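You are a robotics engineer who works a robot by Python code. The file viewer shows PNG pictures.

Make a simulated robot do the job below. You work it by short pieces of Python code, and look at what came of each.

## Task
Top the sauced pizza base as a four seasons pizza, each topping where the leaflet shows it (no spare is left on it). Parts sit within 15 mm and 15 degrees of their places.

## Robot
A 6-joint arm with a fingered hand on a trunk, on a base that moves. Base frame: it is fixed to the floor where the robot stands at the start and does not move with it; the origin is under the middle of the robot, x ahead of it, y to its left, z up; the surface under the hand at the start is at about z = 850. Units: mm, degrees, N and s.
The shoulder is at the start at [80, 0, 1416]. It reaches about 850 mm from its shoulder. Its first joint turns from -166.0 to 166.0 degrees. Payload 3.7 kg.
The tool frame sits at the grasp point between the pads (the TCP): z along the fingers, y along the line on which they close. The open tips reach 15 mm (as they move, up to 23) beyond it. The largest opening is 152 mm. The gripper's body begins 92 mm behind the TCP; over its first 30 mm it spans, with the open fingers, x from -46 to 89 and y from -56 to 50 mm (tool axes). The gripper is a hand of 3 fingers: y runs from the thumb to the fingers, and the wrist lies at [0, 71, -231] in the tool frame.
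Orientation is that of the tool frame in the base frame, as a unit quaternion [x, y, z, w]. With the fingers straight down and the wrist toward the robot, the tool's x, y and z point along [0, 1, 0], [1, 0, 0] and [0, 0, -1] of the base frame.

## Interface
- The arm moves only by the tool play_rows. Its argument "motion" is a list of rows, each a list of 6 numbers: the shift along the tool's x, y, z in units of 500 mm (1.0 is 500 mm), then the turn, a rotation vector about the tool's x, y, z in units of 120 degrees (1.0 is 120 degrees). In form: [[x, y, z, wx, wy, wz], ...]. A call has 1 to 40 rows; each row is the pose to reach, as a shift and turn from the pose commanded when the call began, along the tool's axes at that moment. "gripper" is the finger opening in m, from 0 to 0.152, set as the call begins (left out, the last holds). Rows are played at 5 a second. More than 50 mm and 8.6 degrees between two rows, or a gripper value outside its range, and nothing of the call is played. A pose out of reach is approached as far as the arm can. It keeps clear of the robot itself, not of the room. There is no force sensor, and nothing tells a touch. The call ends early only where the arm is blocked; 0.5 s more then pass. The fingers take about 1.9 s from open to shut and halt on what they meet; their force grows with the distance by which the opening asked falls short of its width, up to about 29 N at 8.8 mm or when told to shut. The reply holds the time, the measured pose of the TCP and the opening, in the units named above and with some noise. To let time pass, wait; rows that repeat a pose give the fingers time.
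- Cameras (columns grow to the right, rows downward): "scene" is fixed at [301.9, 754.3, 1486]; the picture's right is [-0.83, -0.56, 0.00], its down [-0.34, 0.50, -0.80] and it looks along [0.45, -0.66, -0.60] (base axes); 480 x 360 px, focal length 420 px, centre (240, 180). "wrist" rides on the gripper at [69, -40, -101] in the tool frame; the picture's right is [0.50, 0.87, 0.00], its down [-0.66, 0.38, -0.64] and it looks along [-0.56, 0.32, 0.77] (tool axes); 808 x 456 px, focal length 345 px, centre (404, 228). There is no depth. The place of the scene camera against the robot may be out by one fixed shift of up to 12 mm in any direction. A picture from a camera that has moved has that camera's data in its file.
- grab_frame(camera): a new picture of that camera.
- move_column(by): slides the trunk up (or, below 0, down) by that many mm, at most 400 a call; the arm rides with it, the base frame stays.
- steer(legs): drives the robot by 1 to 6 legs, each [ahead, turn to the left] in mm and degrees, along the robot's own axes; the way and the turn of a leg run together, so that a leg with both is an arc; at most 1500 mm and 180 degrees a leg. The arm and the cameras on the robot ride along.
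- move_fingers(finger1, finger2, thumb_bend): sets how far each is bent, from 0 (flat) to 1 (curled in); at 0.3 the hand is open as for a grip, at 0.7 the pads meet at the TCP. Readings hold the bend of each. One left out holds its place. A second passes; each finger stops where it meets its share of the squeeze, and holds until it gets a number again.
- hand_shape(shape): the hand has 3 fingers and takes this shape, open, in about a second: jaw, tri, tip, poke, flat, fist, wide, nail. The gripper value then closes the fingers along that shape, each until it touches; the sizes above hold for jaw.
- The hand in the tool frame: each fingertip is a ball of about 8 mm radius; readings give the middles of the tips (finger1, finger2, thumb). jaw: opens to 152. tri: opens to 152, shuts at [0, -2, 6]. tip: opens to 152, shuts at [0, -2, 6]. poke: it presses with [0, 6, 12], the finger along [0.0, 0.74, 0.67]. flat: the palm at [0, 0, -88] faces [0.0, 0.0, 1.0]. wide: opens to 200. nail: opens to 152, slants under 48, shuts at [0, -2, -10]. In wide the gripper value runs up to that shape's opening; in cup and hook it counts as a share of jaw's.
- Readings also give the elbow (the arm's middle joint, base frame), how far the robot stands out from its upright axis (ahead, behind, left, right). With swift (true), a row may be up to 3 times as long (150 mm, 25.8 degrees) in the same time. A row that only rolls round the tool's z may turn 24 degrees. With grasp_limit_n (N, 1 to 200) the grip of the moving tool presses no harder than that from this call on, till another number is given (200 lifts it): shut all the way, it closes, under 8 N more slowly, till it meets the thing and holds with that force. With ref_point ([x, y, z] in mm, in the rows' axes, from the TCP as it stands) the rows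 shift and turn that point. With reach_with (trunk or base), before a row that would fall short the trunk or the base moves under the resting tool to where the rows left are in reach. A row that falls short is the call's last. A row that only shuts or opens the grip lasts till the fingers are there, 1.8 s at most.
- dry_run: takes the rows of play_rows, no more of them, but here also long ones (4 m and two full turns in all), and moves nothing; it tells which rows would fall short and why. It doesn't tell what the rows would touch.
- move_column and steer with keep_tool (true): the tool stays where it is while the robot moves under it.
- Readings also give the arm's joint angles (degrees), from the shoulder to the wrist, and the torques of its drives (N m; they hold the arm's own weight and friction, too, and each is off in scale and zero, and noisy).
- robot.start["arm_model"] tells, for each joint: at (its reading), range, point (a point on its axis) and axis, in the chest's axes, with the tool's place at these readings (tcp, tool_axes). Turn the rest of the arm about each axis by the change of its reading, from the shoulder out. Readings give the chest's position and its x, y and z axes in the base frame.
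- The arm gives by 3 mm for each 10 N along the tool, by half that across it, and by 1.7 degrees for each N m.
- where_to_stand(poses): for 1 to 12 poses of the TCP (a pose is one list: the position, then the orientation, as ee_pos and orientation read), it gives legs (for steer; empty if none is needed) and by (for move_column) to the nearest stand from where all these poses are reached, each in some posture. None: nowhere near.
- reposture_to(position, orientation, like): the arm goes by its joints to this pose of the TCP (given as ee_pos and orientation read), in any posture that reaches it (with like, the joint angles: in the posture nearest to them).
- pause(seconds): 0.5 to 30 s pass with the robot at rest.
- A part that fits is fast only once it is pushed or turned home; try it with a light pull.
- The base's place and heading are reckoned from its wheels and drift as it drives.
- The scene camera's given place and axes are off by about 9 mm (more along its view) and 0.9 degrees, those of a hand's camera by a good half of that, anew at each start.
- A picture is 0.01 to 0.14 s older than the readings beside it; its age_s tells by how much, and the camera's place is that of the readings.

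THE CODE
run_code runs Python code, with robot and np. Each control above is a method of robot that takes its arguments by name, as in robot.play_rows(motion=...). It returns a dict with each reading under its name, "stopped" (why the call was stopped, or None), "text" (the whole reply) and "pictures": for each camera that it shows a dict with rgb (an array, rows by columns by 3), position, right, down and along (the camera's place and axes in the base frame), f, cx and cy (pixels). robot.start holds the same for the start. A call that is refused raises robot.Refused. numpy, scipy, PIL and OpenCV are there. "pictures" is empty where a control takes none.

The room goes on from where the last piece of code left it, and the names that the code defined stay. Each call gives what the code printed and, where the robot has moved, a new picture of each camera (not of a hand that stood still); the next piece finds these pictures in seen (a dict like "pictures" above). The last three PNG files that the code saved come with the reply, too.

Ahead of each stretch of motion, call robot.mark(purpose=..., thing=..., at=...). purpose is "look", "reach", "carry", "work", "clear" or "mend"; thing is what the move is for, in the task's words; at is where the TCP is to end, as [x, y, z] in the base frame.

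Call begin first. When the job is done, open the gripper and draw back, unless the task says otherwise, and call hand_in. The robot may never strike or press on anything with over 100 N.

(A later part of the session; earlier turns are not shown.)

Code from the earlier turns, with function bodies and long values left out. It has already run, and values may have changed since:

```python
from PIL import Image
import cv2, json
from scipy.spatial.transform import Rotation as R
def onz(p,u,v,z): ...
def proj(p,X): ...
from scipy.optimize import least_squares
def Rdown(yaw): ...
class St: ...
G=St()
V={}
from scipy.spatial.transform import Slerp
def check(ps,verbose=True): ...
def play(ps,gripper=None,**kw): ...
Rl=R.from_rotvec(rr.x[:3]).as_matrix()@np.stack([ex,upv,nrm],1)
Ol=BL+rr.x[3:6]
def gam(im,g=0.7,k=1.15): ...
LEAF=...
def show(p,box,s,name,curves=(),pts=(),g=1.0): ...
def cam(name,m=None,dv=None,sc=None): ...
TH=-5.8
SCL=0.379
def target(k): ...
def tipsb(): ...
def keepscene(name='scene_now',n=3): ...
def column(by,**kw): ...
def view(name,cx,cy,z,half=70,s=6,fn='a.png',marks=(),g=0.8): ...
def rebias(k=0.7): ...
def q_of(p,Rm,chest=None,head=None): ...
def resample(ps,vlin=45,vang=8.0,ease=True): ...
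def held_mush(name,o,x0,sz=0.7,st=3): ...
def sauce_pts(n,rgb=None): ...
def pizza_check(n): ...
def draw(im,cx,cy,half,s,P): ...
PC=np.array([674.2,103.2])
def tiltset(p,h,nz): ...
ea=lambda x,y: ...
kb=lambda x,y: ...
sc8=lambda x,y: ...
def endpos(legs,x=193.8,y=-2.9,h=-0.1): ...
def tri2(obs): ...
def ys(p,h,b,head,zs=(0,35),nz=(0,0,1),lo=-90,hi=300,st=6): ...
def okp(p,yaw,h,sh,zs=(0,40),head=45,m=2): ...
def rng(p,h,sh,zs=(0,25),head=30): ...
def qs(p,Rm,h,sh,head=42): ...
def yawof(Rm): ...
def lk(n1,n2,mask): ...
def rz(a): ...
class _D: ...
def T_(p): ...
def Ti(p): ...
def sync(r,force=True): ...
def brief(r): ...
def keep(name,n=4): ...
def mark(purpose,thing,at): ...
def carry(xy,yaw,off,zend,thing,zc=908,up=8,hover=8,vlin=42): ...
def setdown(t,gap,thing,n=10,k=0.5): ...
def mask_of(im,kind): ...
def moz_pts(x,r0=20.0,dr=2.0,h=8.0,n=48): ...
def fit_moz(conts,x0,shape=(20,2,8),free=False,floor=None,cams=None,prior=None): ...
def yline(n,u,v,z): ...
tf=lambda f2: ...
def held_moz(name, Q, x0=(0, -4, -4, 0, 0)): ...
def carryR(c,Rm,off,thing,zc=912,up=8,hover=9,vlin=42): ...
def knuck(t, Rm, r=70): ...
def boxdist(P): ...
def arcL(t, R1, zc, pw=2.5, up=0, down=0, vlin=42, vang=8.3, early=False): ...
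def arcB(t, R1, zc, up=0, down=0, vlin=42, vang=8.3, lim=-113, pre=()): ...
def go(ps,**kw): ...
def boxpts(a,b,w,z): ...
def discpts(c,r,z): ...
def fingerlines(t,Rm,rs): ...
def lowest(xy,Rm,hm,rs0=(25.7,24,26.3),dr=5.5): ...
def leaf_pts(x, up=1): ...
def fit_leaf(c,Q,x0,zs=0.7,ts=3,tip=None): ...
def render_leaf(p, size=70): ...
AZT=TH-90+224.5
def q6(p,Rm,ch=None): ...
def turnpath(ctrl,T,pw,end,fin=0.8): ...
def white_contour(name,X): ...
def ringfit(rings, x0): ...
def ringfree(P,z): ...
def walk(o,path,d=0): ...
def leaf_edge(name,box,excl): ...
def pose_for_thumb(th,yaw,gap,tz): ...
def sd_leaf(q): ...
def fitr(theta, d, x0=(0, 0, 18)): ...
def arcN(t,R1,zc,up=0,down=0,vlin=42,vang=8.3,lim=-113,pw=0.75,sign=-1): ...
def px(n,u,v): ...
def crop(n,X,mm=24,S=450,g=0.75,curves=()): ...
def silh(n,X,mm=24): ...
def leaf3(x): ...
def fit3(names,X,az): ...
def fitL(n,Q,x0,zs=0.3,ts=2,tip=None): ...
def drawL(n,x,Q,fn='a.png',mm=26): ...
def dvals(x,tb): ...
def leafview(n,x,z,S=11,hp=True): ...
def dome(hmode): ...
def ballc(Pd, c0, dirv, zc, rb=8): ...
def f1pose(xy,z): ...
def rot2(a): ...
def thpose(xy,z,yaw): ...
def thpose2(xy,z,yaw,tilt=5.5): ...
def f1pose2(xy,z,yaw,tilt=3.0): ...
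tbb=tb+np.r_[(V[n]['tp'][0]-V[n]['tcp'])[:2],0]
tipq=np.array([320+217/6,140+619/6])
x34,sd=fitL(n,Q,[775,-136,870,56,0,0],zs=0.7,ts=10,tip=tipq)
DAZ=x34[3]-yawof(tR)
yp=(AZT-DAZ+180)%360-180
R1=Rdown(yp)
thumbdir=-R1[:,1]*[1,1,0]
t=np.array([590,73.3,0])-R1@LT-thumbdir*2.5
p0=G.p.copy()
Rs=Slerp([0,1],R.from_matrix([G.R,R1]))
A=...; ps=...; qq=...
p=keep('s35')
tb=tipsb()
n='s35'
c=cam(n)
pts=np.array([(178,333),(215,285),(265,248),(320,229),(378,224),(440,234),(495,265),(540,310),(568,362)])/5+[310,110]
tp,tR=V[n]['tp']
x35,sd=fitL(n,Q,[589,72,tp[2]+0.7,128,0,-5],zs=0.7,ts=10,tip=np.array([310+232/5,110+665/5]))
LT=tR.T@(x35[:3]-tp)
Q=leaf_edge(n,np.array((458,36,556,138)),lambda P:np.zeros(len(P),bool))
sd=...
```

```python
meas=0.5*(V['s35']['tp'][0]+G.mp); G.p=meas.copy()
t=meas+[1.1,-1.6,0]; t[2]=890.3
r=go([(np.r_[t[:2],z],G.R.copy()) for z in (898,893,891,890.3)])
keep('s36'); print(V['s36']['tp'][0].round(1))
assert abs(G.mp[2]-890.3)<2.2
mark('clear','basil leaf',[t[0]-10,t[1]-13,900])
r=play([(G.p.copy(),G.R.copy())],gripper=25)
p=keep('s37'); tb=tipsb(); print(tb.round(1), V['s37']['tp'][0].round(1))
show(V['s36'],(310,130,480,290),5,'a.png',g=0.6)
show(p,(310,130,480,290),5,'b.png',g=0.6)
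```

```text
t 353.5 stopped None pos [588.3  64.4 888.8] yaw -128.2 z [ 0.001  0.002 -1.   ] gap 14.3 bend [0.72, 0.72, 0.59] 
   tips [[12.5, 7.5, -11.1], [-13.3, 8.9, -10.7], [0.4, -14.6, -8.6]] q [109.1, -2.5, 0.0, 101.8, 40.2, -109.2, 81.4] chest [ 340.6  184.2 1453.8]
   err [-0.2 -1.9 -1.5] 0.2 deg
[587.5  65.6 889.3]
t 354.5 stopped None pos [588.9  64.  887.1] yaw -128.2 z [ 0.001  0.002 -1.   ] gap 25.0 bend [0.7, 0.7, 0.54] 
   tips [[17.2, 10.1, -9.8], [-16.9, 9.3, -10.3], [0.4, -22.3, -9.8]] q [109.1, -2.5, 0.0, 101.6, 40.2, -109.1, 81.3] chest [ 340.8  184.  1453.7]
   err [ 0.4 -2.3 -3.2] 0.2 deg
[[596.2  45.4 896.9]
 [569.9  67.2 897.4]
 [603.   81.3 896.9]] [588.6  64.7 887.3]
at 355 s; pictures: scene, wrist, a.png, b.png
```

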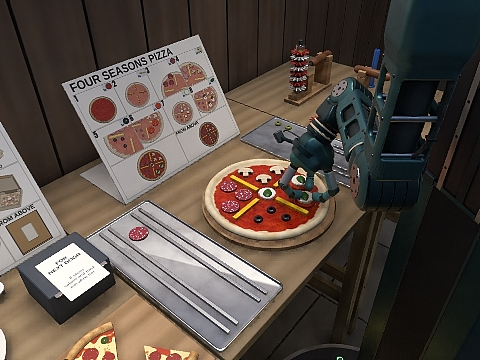

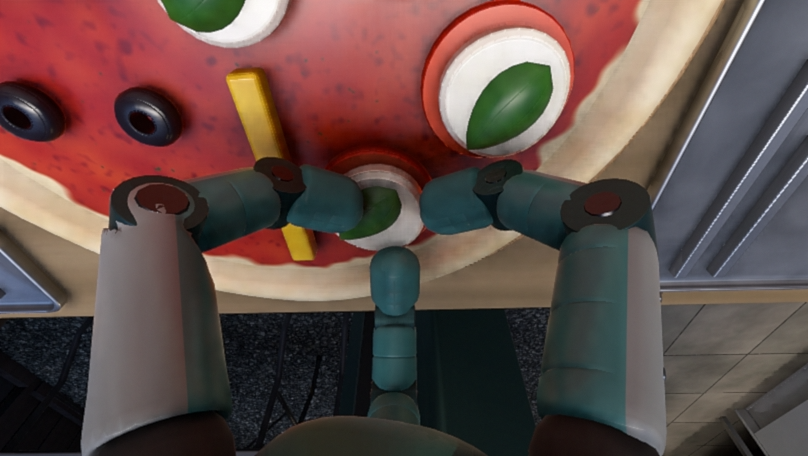

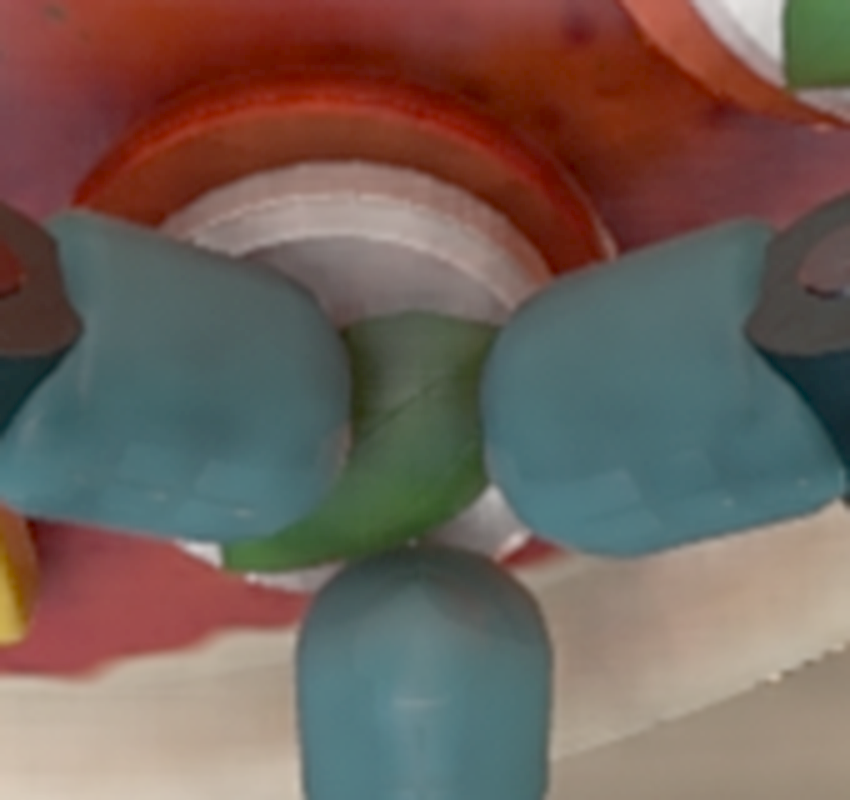

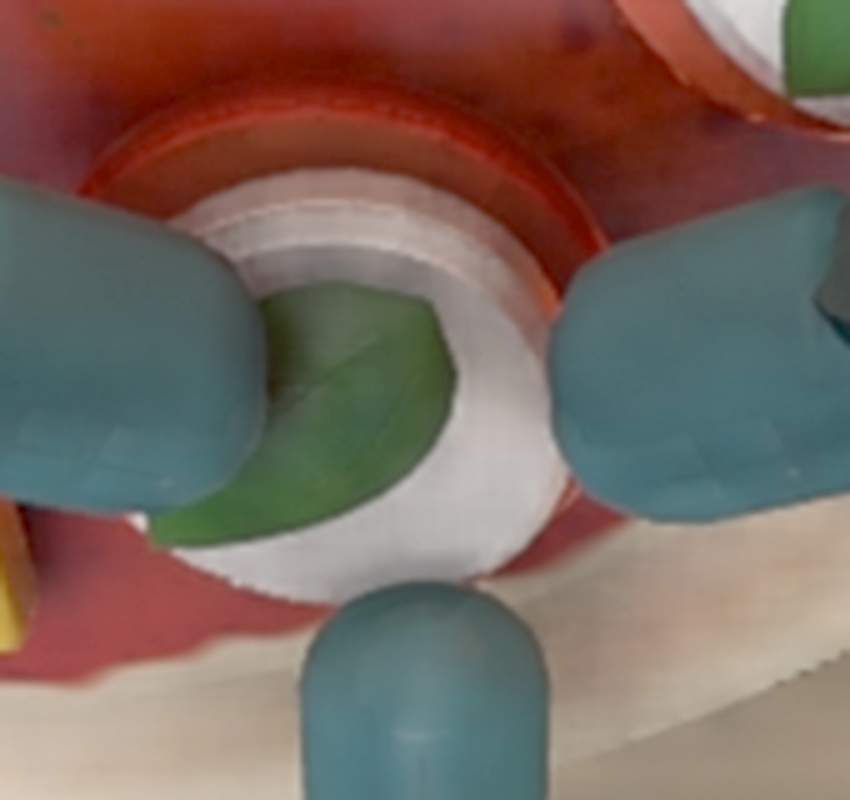

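```python
n='s37'
Q=leaf_edge(n,np.array((330,178,410,248)),lambda P:((P[:,0]<367)&(P[:,1]>189)&(P[:,1]<235)))
tp,tR=V[n]['tp']
x37,sd=fitL(n,Q,[593,76,888.5,128,0,-3],zs=0.7,ts=10,tip=np.array([310+150/5,130+546/5])); print(x37.round(1),sd,dvals(x37,tb))
meas=0.5*(tp+G.mp); G.p=meas.copy()
dyaw=np.clip(AZT-x37[3],-6,3); y1=yawof(G.R)+dyaw
th_now=meas+G.R@np.array([0.4,-22.3,-9.8])
th_new=np.r_[np.array([590.2,73.2])+rot2(dyaw)@(th_now[:2]-x37[:2]),901.3]
R1=Rdown(y1); t=th_new-R1@np.array([-0.3,-35.7,-5.9]); print(th_now.round(1),th_new.round(1),t.round(1),dyaw)
p0=G.p.copy(); Rs=Slerp([0,1],R.from_matrix([G.R,R1]))
ps=[(p0+(t-p0)*np.array([a,a,b]),Rs(a).as_matrix()) for a,b in ((0.5,0.65),(0.95,0.92),(1,1))]
print([q_of(*p_) for p_ in ps])
mark('clear','basil leaf',t)
r=go(ps,gripper=54)
p=keep('s38'); tb=tipsb(); print(tb.round(1), V['s38']['tp'][0].round(1))
n='s38'; Q=leaf_edge(n,np.array((295,155,385,235)),lambda P:(P[:,0]<337)&(P[:,1]<213))
x38,sd=fitL(n,Q,[590,73,888.5,128,0,0],zs=0.7,ts=5); print(x38.round(1),sd,dvals(x38,tb)); drawL(n,x38,Q)
```

```text
[592.2  75.  888.5 127.1  -1.   -0.1] 0.11816959013964132 [([-26.0, 14.7], 15.9), ([7.2, 22.6], 14.7), ([-1.5, -12.4], 2.7)]
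[602.9  81.6 897. ] [600.7  80.1 901.3] [579.6  51.3 895.4] 1.6162612071439213
[[111.0, -2.0, 102.0, 40.0, -111.0, 80.0], [112.0, -1.0, 102.0, 40.0, -113.0, 79.0], [112.0, -1.0, 102.0, 40.0, -113.0, 79.0]]
t 355.6 stopped None pos [578.6  51.9 893.8] yaw -126.9 z [ 0.001  0.004 -1.   ] gap 54.3 bend [0.59, 0.59, 0.44] 
   tips [[30.0, 16.6, -5.8], [-30.4, 17.3, -7.1], [0.6, -36.6, -6.1]] q [112.1, -1.1, 0.0, 101.3, 40.0, -112.8, 78.6] chest [ 340.9  184.1 1453.7]
   err [-1.   0.6 -1.6] 0.3 deg
[[592.6  20.6 899.5]
 [543.9  56.3 900.9]
 [601.   80.8 900. ]] [578.3  51.7 894.4]
[588.7  74.3 888.6 127.1  -4.2  -0.5] 0.14116393855370188 [([-45.2, 29.3], 39.8), ([12.7, 46.6], 40.0), ([-2.3, -13.7], 4.0)]
at 356 s; pictures: scene, wrist, a.png
```

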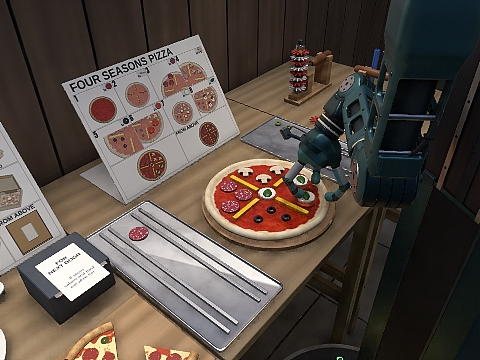

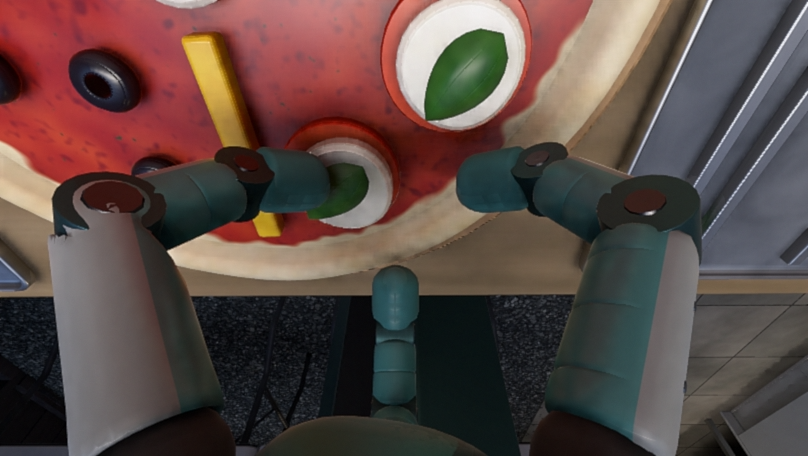

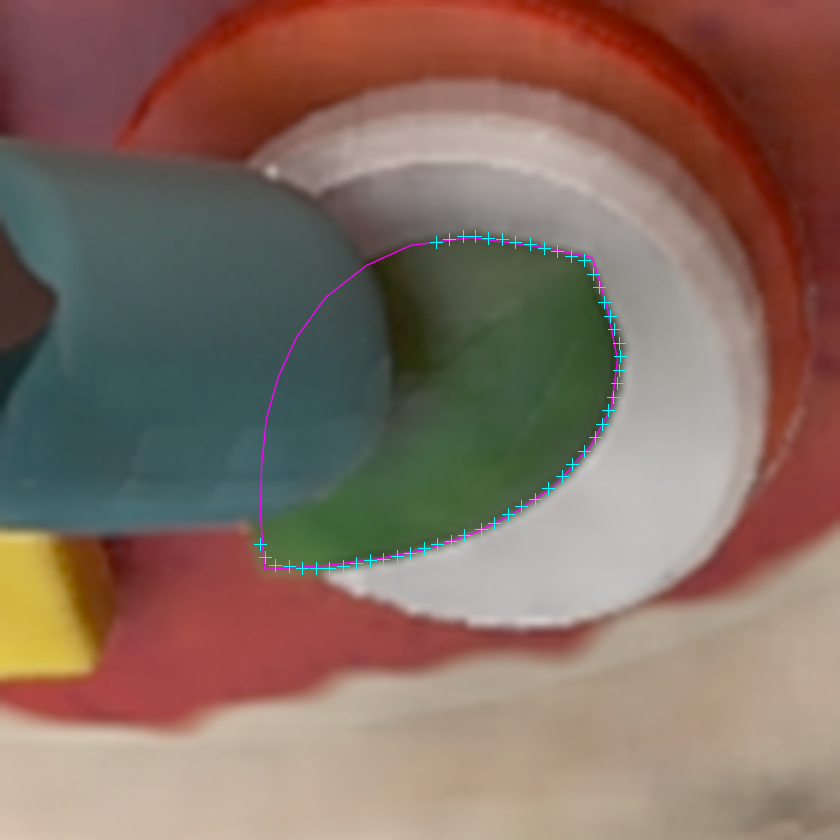

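```python
meas=0.5*(V['s38']['tp'][0]+G.mp); G.p=G.p+0.7*(meas-G.p)
R1=Rdown(-129.5); t=np.array([601.3,81.0,901.5])-R1@np.array([0.4,-41.2,2.0])
p0=G.p.copy(); Rs=Slerp([0,1],R.from_matrix([G.R,R1]))
ps=[(p0+(t-p0)*np.array([a,a,b]),Rs(a).as_matrix()) for a,b in ((0.7,0.85),(1,1))]
print(t.round(1),[q_of(*p_) for p_ in ps])
r=go(ps,gripper=66)
p=keep('s39'); tb=tipsb(); print(tb.round(1), V['s39']['tp'][0].round(1))
n='s39'; Q=leaf_edge(n,np.array((285,138,375,215)),lambda P:(P[:,0]<323)&(P[:,1]<197))
x39,sd=fitL(n,Q,[590,73,888.5,128,0,0],zs=0.7,ts=5); print(x39.round(1),sd,dvals(x39,tb)); drawL(n,x39,Q)
```

```text
[574.8  49.5 903.5] [[113.0, -1.0, 104.0, 41.0, -113.0, 81.0], [113.0, -2.0, 104.0, 41.0, -113.0, 82.0]]
t 356.5 stopped None pos [575.7  48.8 904.1] yaw -129.7 z [ 0.001  0.004 -1.   ] gap 66.6 bend [0.53, 0.53, 0.48] 
   tips [[36.3, 20.9, 2.1], [-36.2, 20.7, 2.5], [0.1, -39.9, 1.8]] q [113.1, -1.5, 0.0, 104.0, 40.9, -113.3, 81.7] chest [ 340.8  183.9 1453.7]
   err [ 0.9 -0.7  0.6] 0.3 deg
[[590.3   9.6 901.9]
 [534.6  56.  901.6]
 [601.2  79.5 902.4]] [575.   48.6 904.2]
[589.3  72.2 888.6 127.8  -0.1   2.4] 0.11513218334704553 [([-50.0, 37.6], 48.9), ([20.8, 53.1], 48.7), ([-1.5, -13.9], 4.2)]
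at 356 s; pictures: scene, wrist, a.png
```

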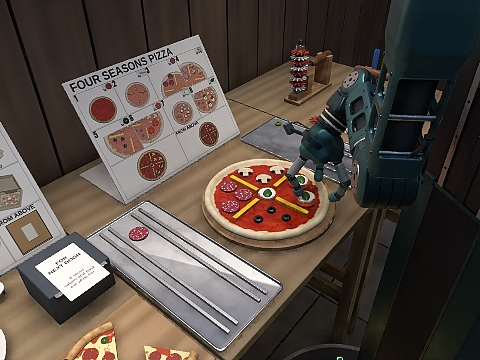

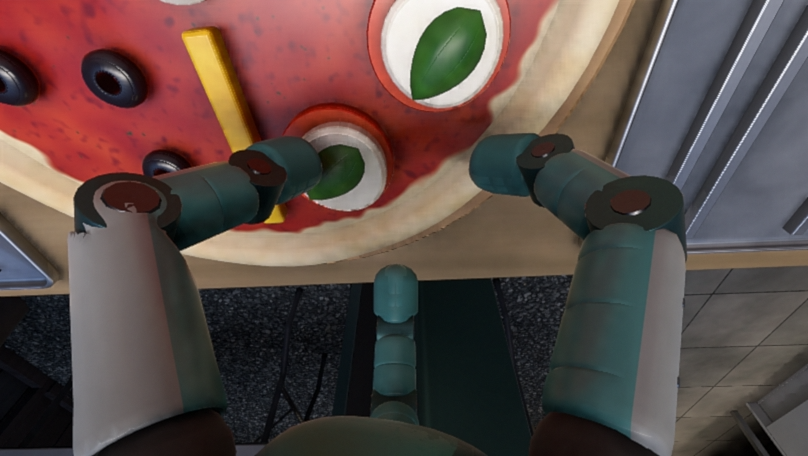

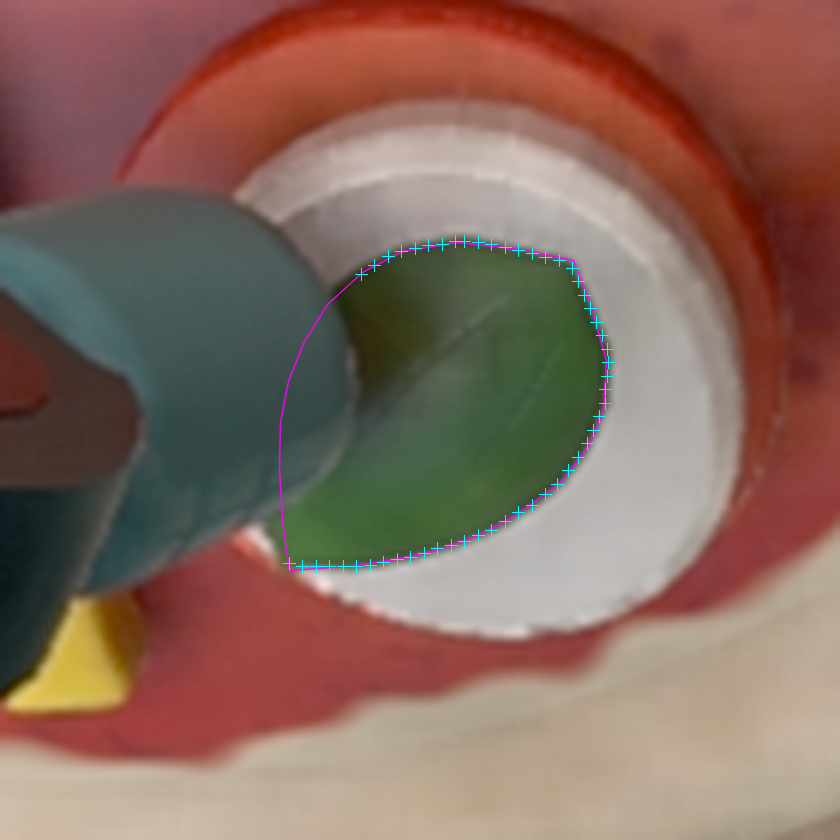

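```python
tf_=np.array([715,15,1065.]); Rf=Rdown(-190)
print(q_of(tf_,Rf))
mark('clear','basil leaf',tf_)
p0=G.p.copy()
ps=[(p0+[0,0,7],Rdown(-133)),(p0+[3,-1,22],Rdown(-140))]
print([q_of(*p_) for p_ in ps])
r=go(ps)
p0=G.p.copy(); Rs=Slerp([0,1],R.from_matrix([G.R,Rf]))
out=[(p0,G.R.copy())]
for s in np.linspace(0,1,41)[1:]:
    out.append((p0+(tf_-p0)*np.array([s**1.3,s**1.3,s]),Rs(1-(1-s)**1.5).as_matrix()))
ps=resample(out,38,8)
for p_ in ps: print(p_[0].round(0),round(yawof(p_[1])),q_of(*p_))
r=go(ps,gripper=152,grasp_limit_n=200)
p=keep('fin',6)
view('fin',674,102,880,half=165,s=3,fn='a.png',marks=[tuple(target(k)) for k in LEAF])
```

```text
[93.0, 16.0, 119.0, 19.0, -99.0, 159.0]
[[113.0, -2.0, 106.0, 41.0, -112.0, 85.0], [113.0, -3.0, 110.0, 42.0, -110.0, 93.0]]
t 357.4 stopped None pos [579.8  50.  927. ] yaw -139.9 z [ 0.001  0.002 -1.   ] gap 66.0 bend [0.53, 0.53, 0.48] 
   tips [[36.3, 20.9, 2.1], [-36.2, 20.7, 2.5], [0.1, -41.7, 1.6]] q [113.2, -2.6, 0.0, 110.1, 42.5, -110.6, 93.2] chest [ 340.8  184.1 1453.7]
   err [2.1 1.6 1.5] 0.1 deg
[582.  47. 936.] -145 [113.0, -3.0, 113.0, 42.0, -108.0, 99.0]
[593.  45. 951.] -153 [111.0, -3.0, 116.0, 42.0, -105.0, 108.0]
[606.  42. 967.] -161 [109.0, -2.0, 118.0, 40.0, -102.0, 117.0]
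[623.  37. 985.] -168 [106.0, -0.0, 121.0, 36.0, -99.0, 127.0]
[ 644.   32. 1005.] -176 [102.0, 3.0, 122.0, 32.0, -97.0, 138.0]
[ 670.   26. 1028.] 177 [98.0, 7.0, 122.0, 26.0, -97.0, 148.0]
[ 697.   19. 1051.] 172 [95.0, 12.0, 121.0, 21.0, -98.0, 156.0]
[ 711.   16. 1062.] 170 [93.0, 15.0, 120.0, 20.0, -98.0, 158.0]
[ 715.   15. 1065.] 170 [93.0, 16.0, 119.0, 19.0, -99.0, 159.0]
t 359.6 stopped None pos [ 717.9   15.4 1066.1] yaw 170.3 z [-0.    -0.003 -1.   ] gap 152.0 bend [0.3, 0.3, 0.3] 
   tips [[72.7, 41.7, 7.2], [-72.9, 41.3, 5.9], [0.3, -83.5, 6.6]] q [92.5, 16.1, 0.0, 118.9, 19.1, -98.7, 158.5] chest [ 340.6  184.  1453.7]
   err [2.9 0.4 1.1] 0.3 deg
at 360 s; pictures: scene, wrist, a.png
```

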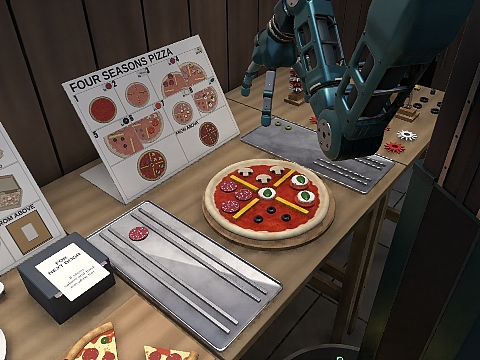

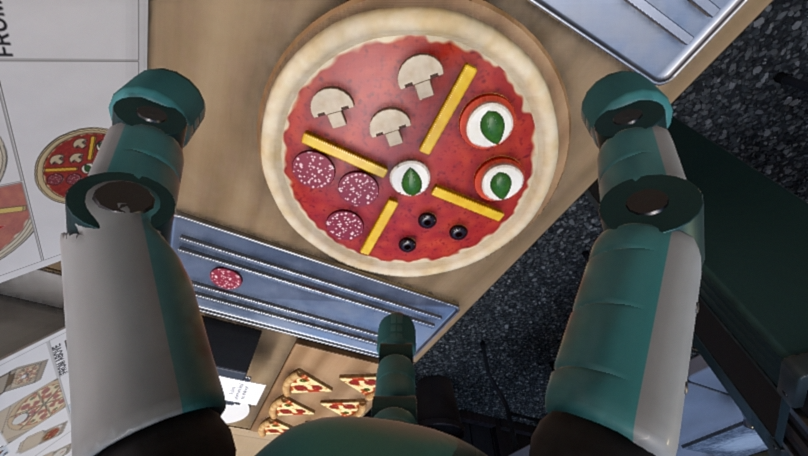

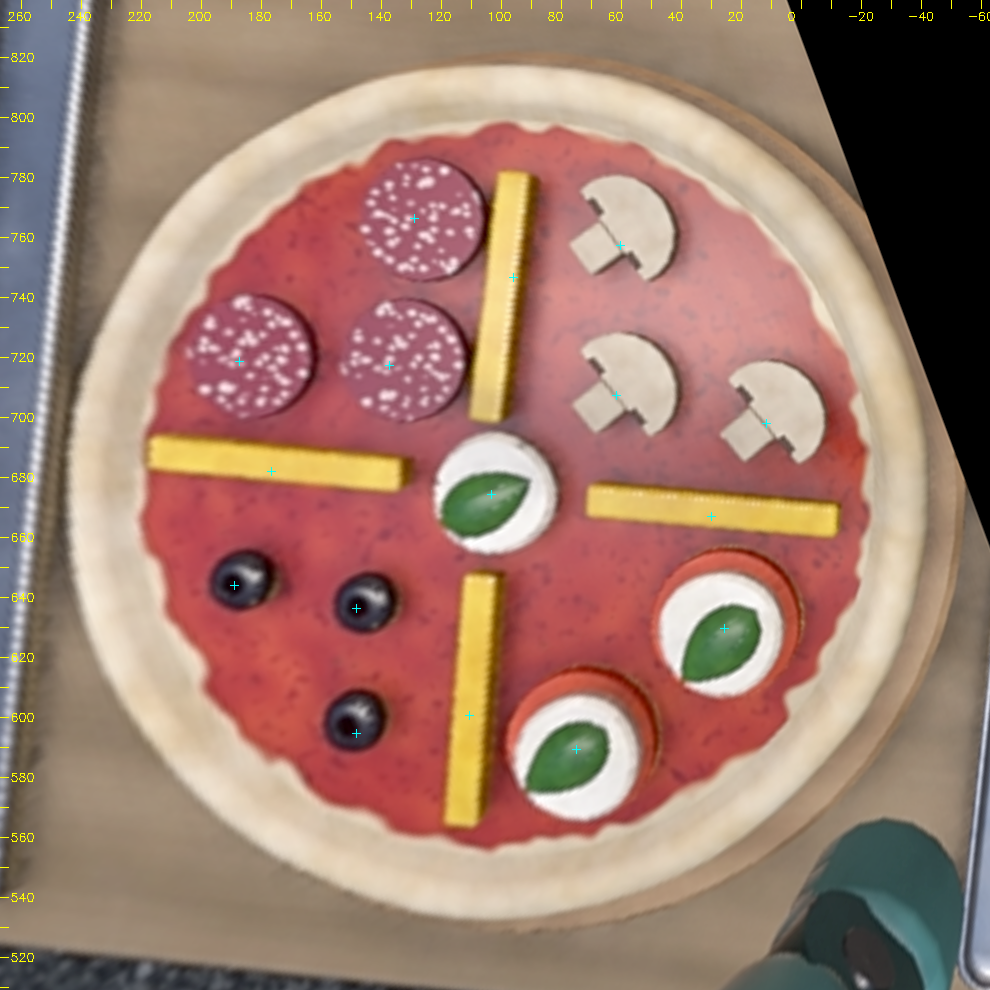

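```python
print(LEAF,SCL)
n='fin'
for nm,X,az in (('t1',[627,24,888.3],131),('t2',[589,73,888.3],128),('c',[672,103,882.3],-65)):
    Q=silh(n,np.array(X)+[0,0,1]); xx,sd=fitL(n,Q,X+[az,0,0],ts=1); print(nm,xx.round(1),round(sd,2),'target',target(nm).round(1))
```

```text
{'pF': (498, 383), 'pN': (498, 770), 'pL': (303, 574), 'pR': (692, 574), 's1': (406, 340), 's2': (397, 471), 's3': (265, 481), 'm1': (588, 345), 'm2': (598, 477), 'm3': (732, 488), 'o1': (281, 677), 'o2': (390, 686), 'o3': (401, 796), 't1': (713, 671), 't2': (595, 790), 'c': (498, 575)} 0.379
t1 [633.3  21.6 888.4 115.   -6.9   0.4] 2.96 target [629.8  25.8]
t2 [589.9  74.7 888.3 125.3  -0.2   0. ] 0.15 target [589.4  74.9]
c [675.9  97.6 882.4 -63.9  10.4   0.1] 2.1 target [674.2 103.2]
at 360 s; pictures: none, as the robot has not moved
```

```python
n='fin'; c=cam(n)
for nm,X,az in (('t1',[627,24,888.3],131),('t2',[589,73,888.3],128),('c',[672,103,882.3],-65)):
    uv=proj(c,np.array(X)+[0,0,1]); bx_=np.array([uv[0]-24,uv[1]-24,uv[0]+24,uv[1]+24]).astype(int)
    Q=leaf_edge(n,bx_,lambda P:np.zeros(len(P),bool)); xx,sd=fitL(n,Q,X+[az,0,0],ts=1); print(nm,xx.round(1),round(sd,2),'target',target(nm).round(1))
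PCn=pizza_check(n)
# leaflet's top view, rectified as before
gx,gy=np.meshgrid(np.arange(100,900),np.arange(175,975))
Xl=Ol+Rl[:,0]*(265+gx.reshape(-1,1)/11)+Rl[:,1]*(97-gy.reshape(-1,1)/11)
uv=np.array([proj(V['leaf1'],x_) for x_ in Xl[::1]]) if False else proj(V['leaf1'],Xl)
uv=np.array(uv).reshape(800,800,2).astype(np.float32)-0.5
L=cv2.remap(V['leaf1']['rgb'],uv[...,0],uv[...,1],cv2.INTER_CUBIC)
a=np.radians(TH); u_=(gx-498)*SCL; v_=(575-gy)*SCL
Xp=np.stack([PC[0]+v_*np.cos(a)+u_*np.sin(a),PC[1]+v_*np.sin(a)-u_*np.cos(a),np.full(gx.shape,881.)],-1).reshape(-1,3)
uv=proj(c,Xp).reshape(800,800,2).astype(np.float32)-0.5
Pz=cv2.remap(V[n]['rgb'],uv[...,0],uv[...,1],cv2.INTER_CUBIC)
Image.fromarray(np.hstack([gam(L,0.75,1.0),Pz])).save('a.png')
s=keepscene('sc6'); Image.fromarray(s['rgb']).resize((1440,1080),Image.LANCZOS).save('b.png')
Image.fromarray(V['scene']['rgb']).resize((1440,1080),Image.LANCZOS).save('c.png')
```

```text
t1 [627.1  25.  888.3 133.    0.1  -0. ] 0.1 target [629.8  25.8]
t2 [589.9  74.7 888.3 126.    0.3  -0.1] 0.09 target [589.4  74.9]
c [672.3 104.1 882.3 -64.4  -0.4  -0. ] 0.11 target [674.2 103.2]
pizza [675.7 102.8] 543
at 360 s; pictures: a.png, b.png, c.png
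```

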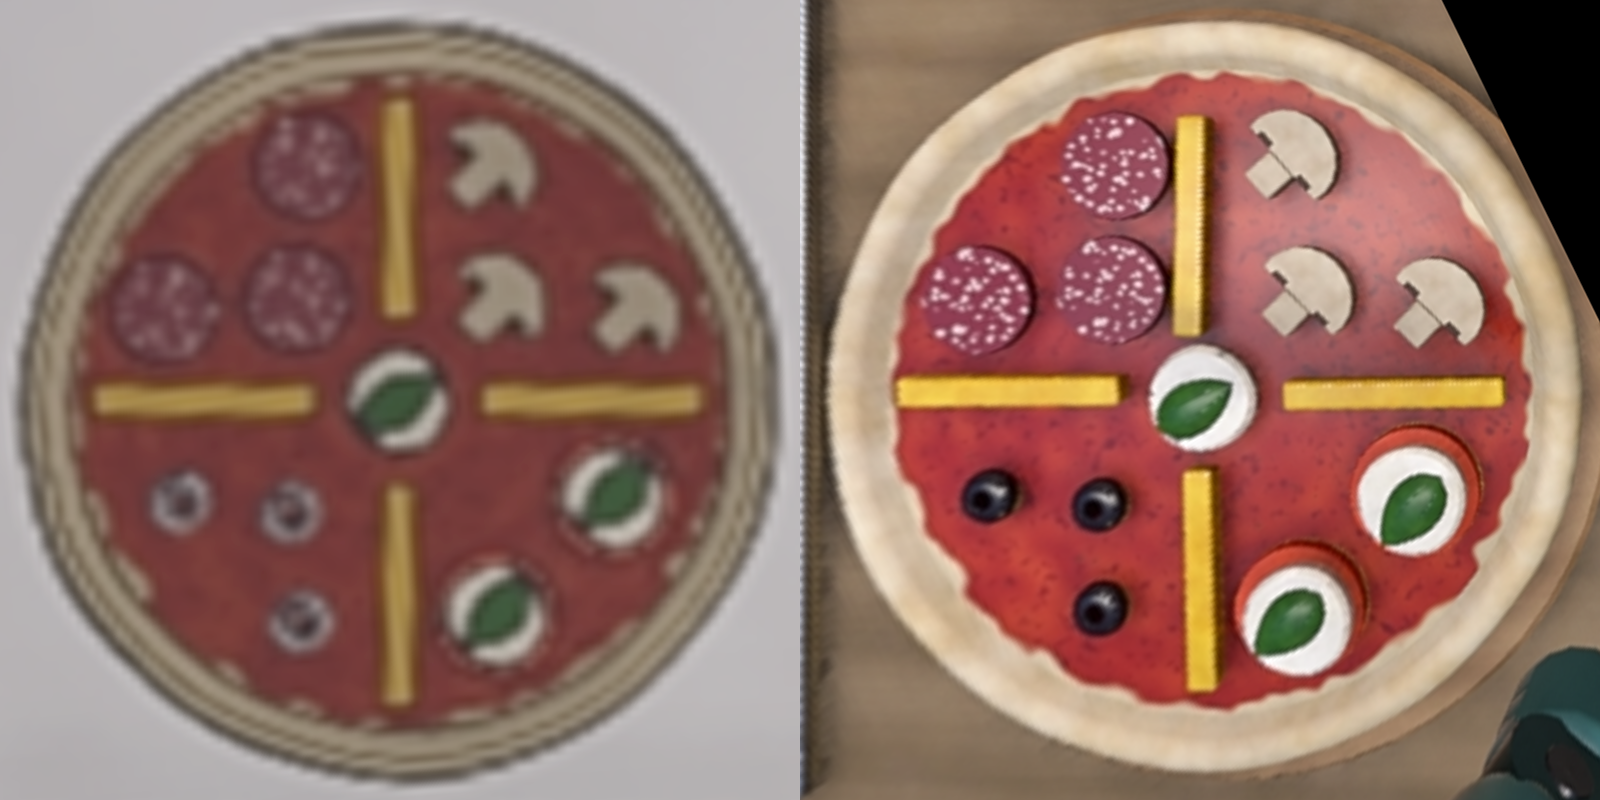

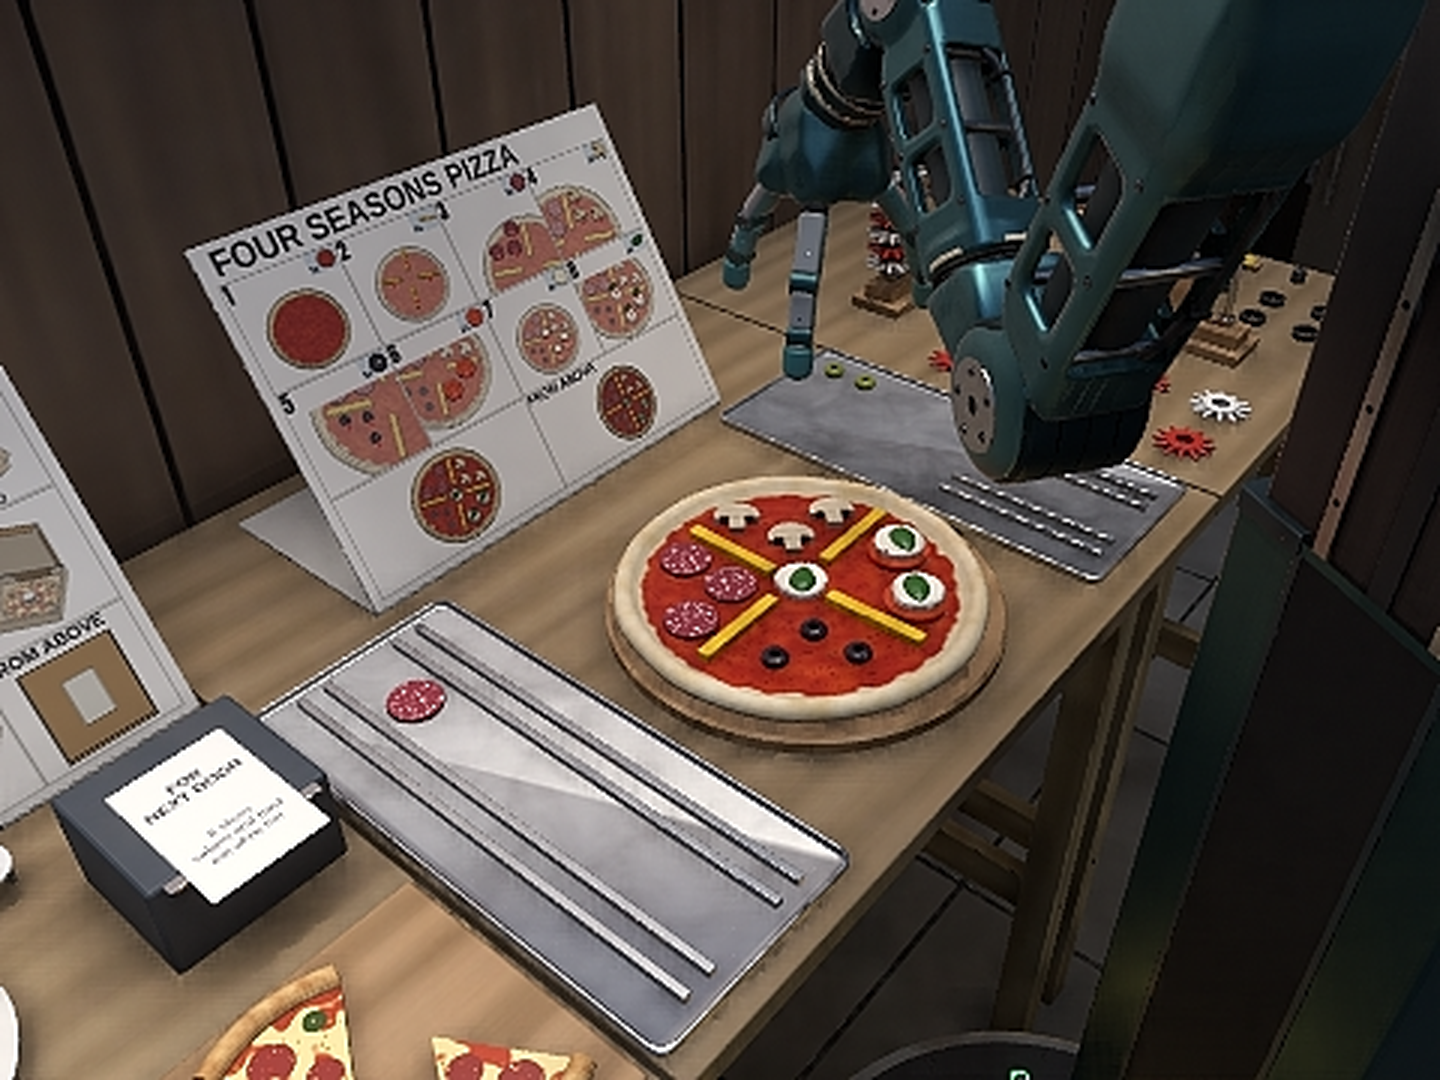

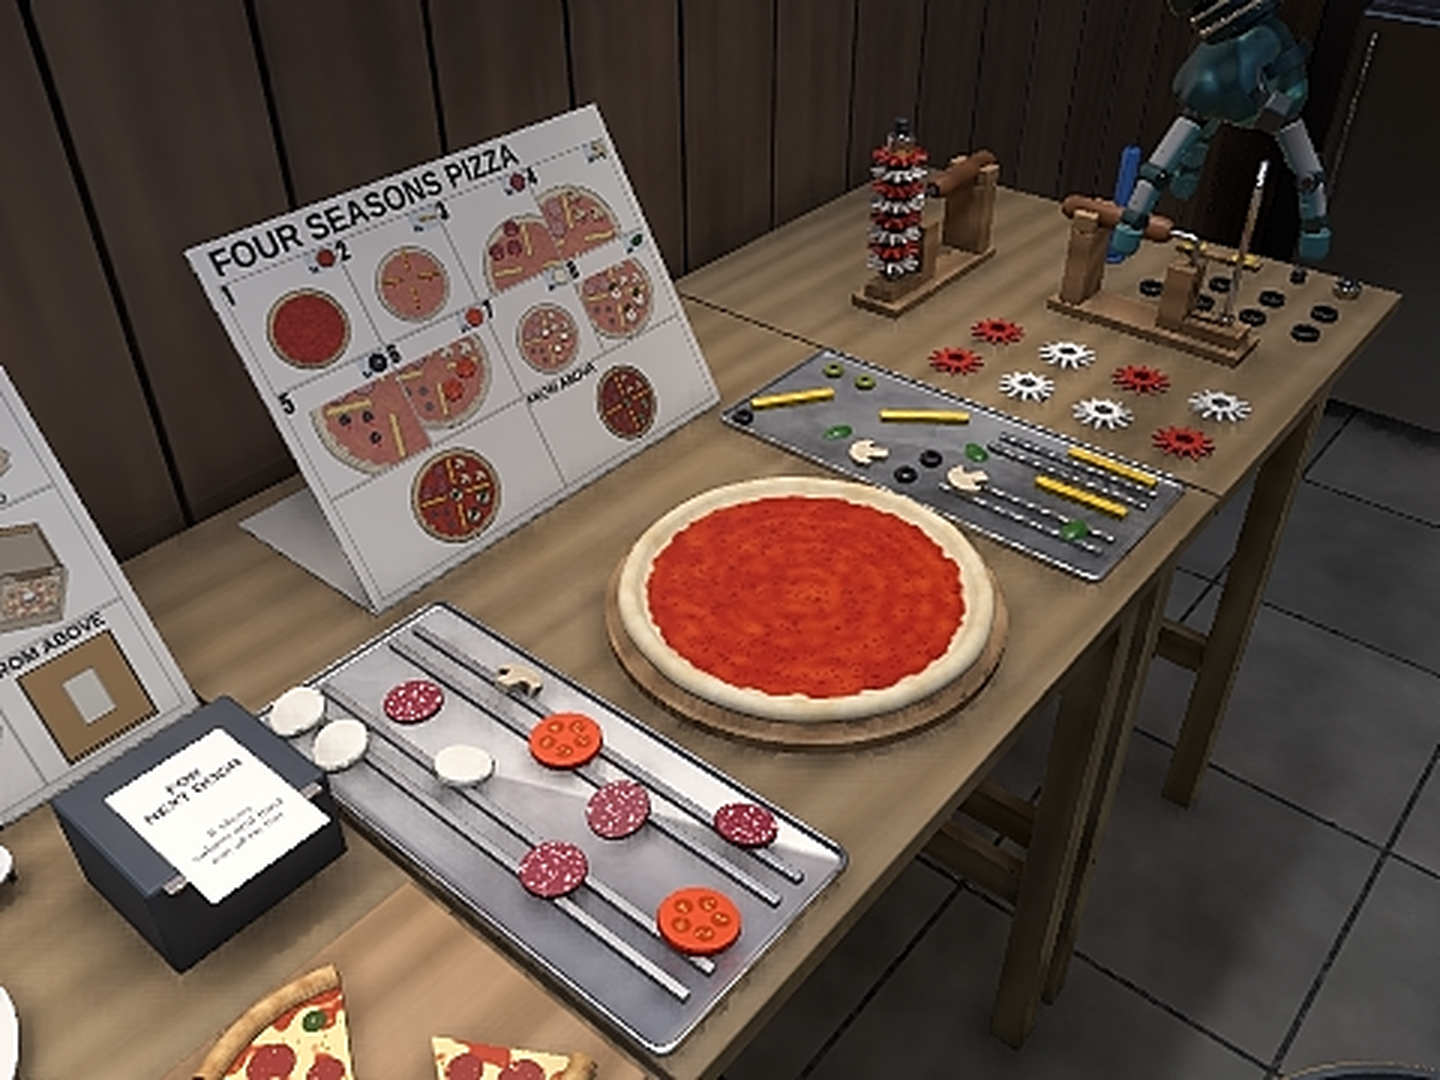

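Request:
hand_in()

```text
Handed in.
```

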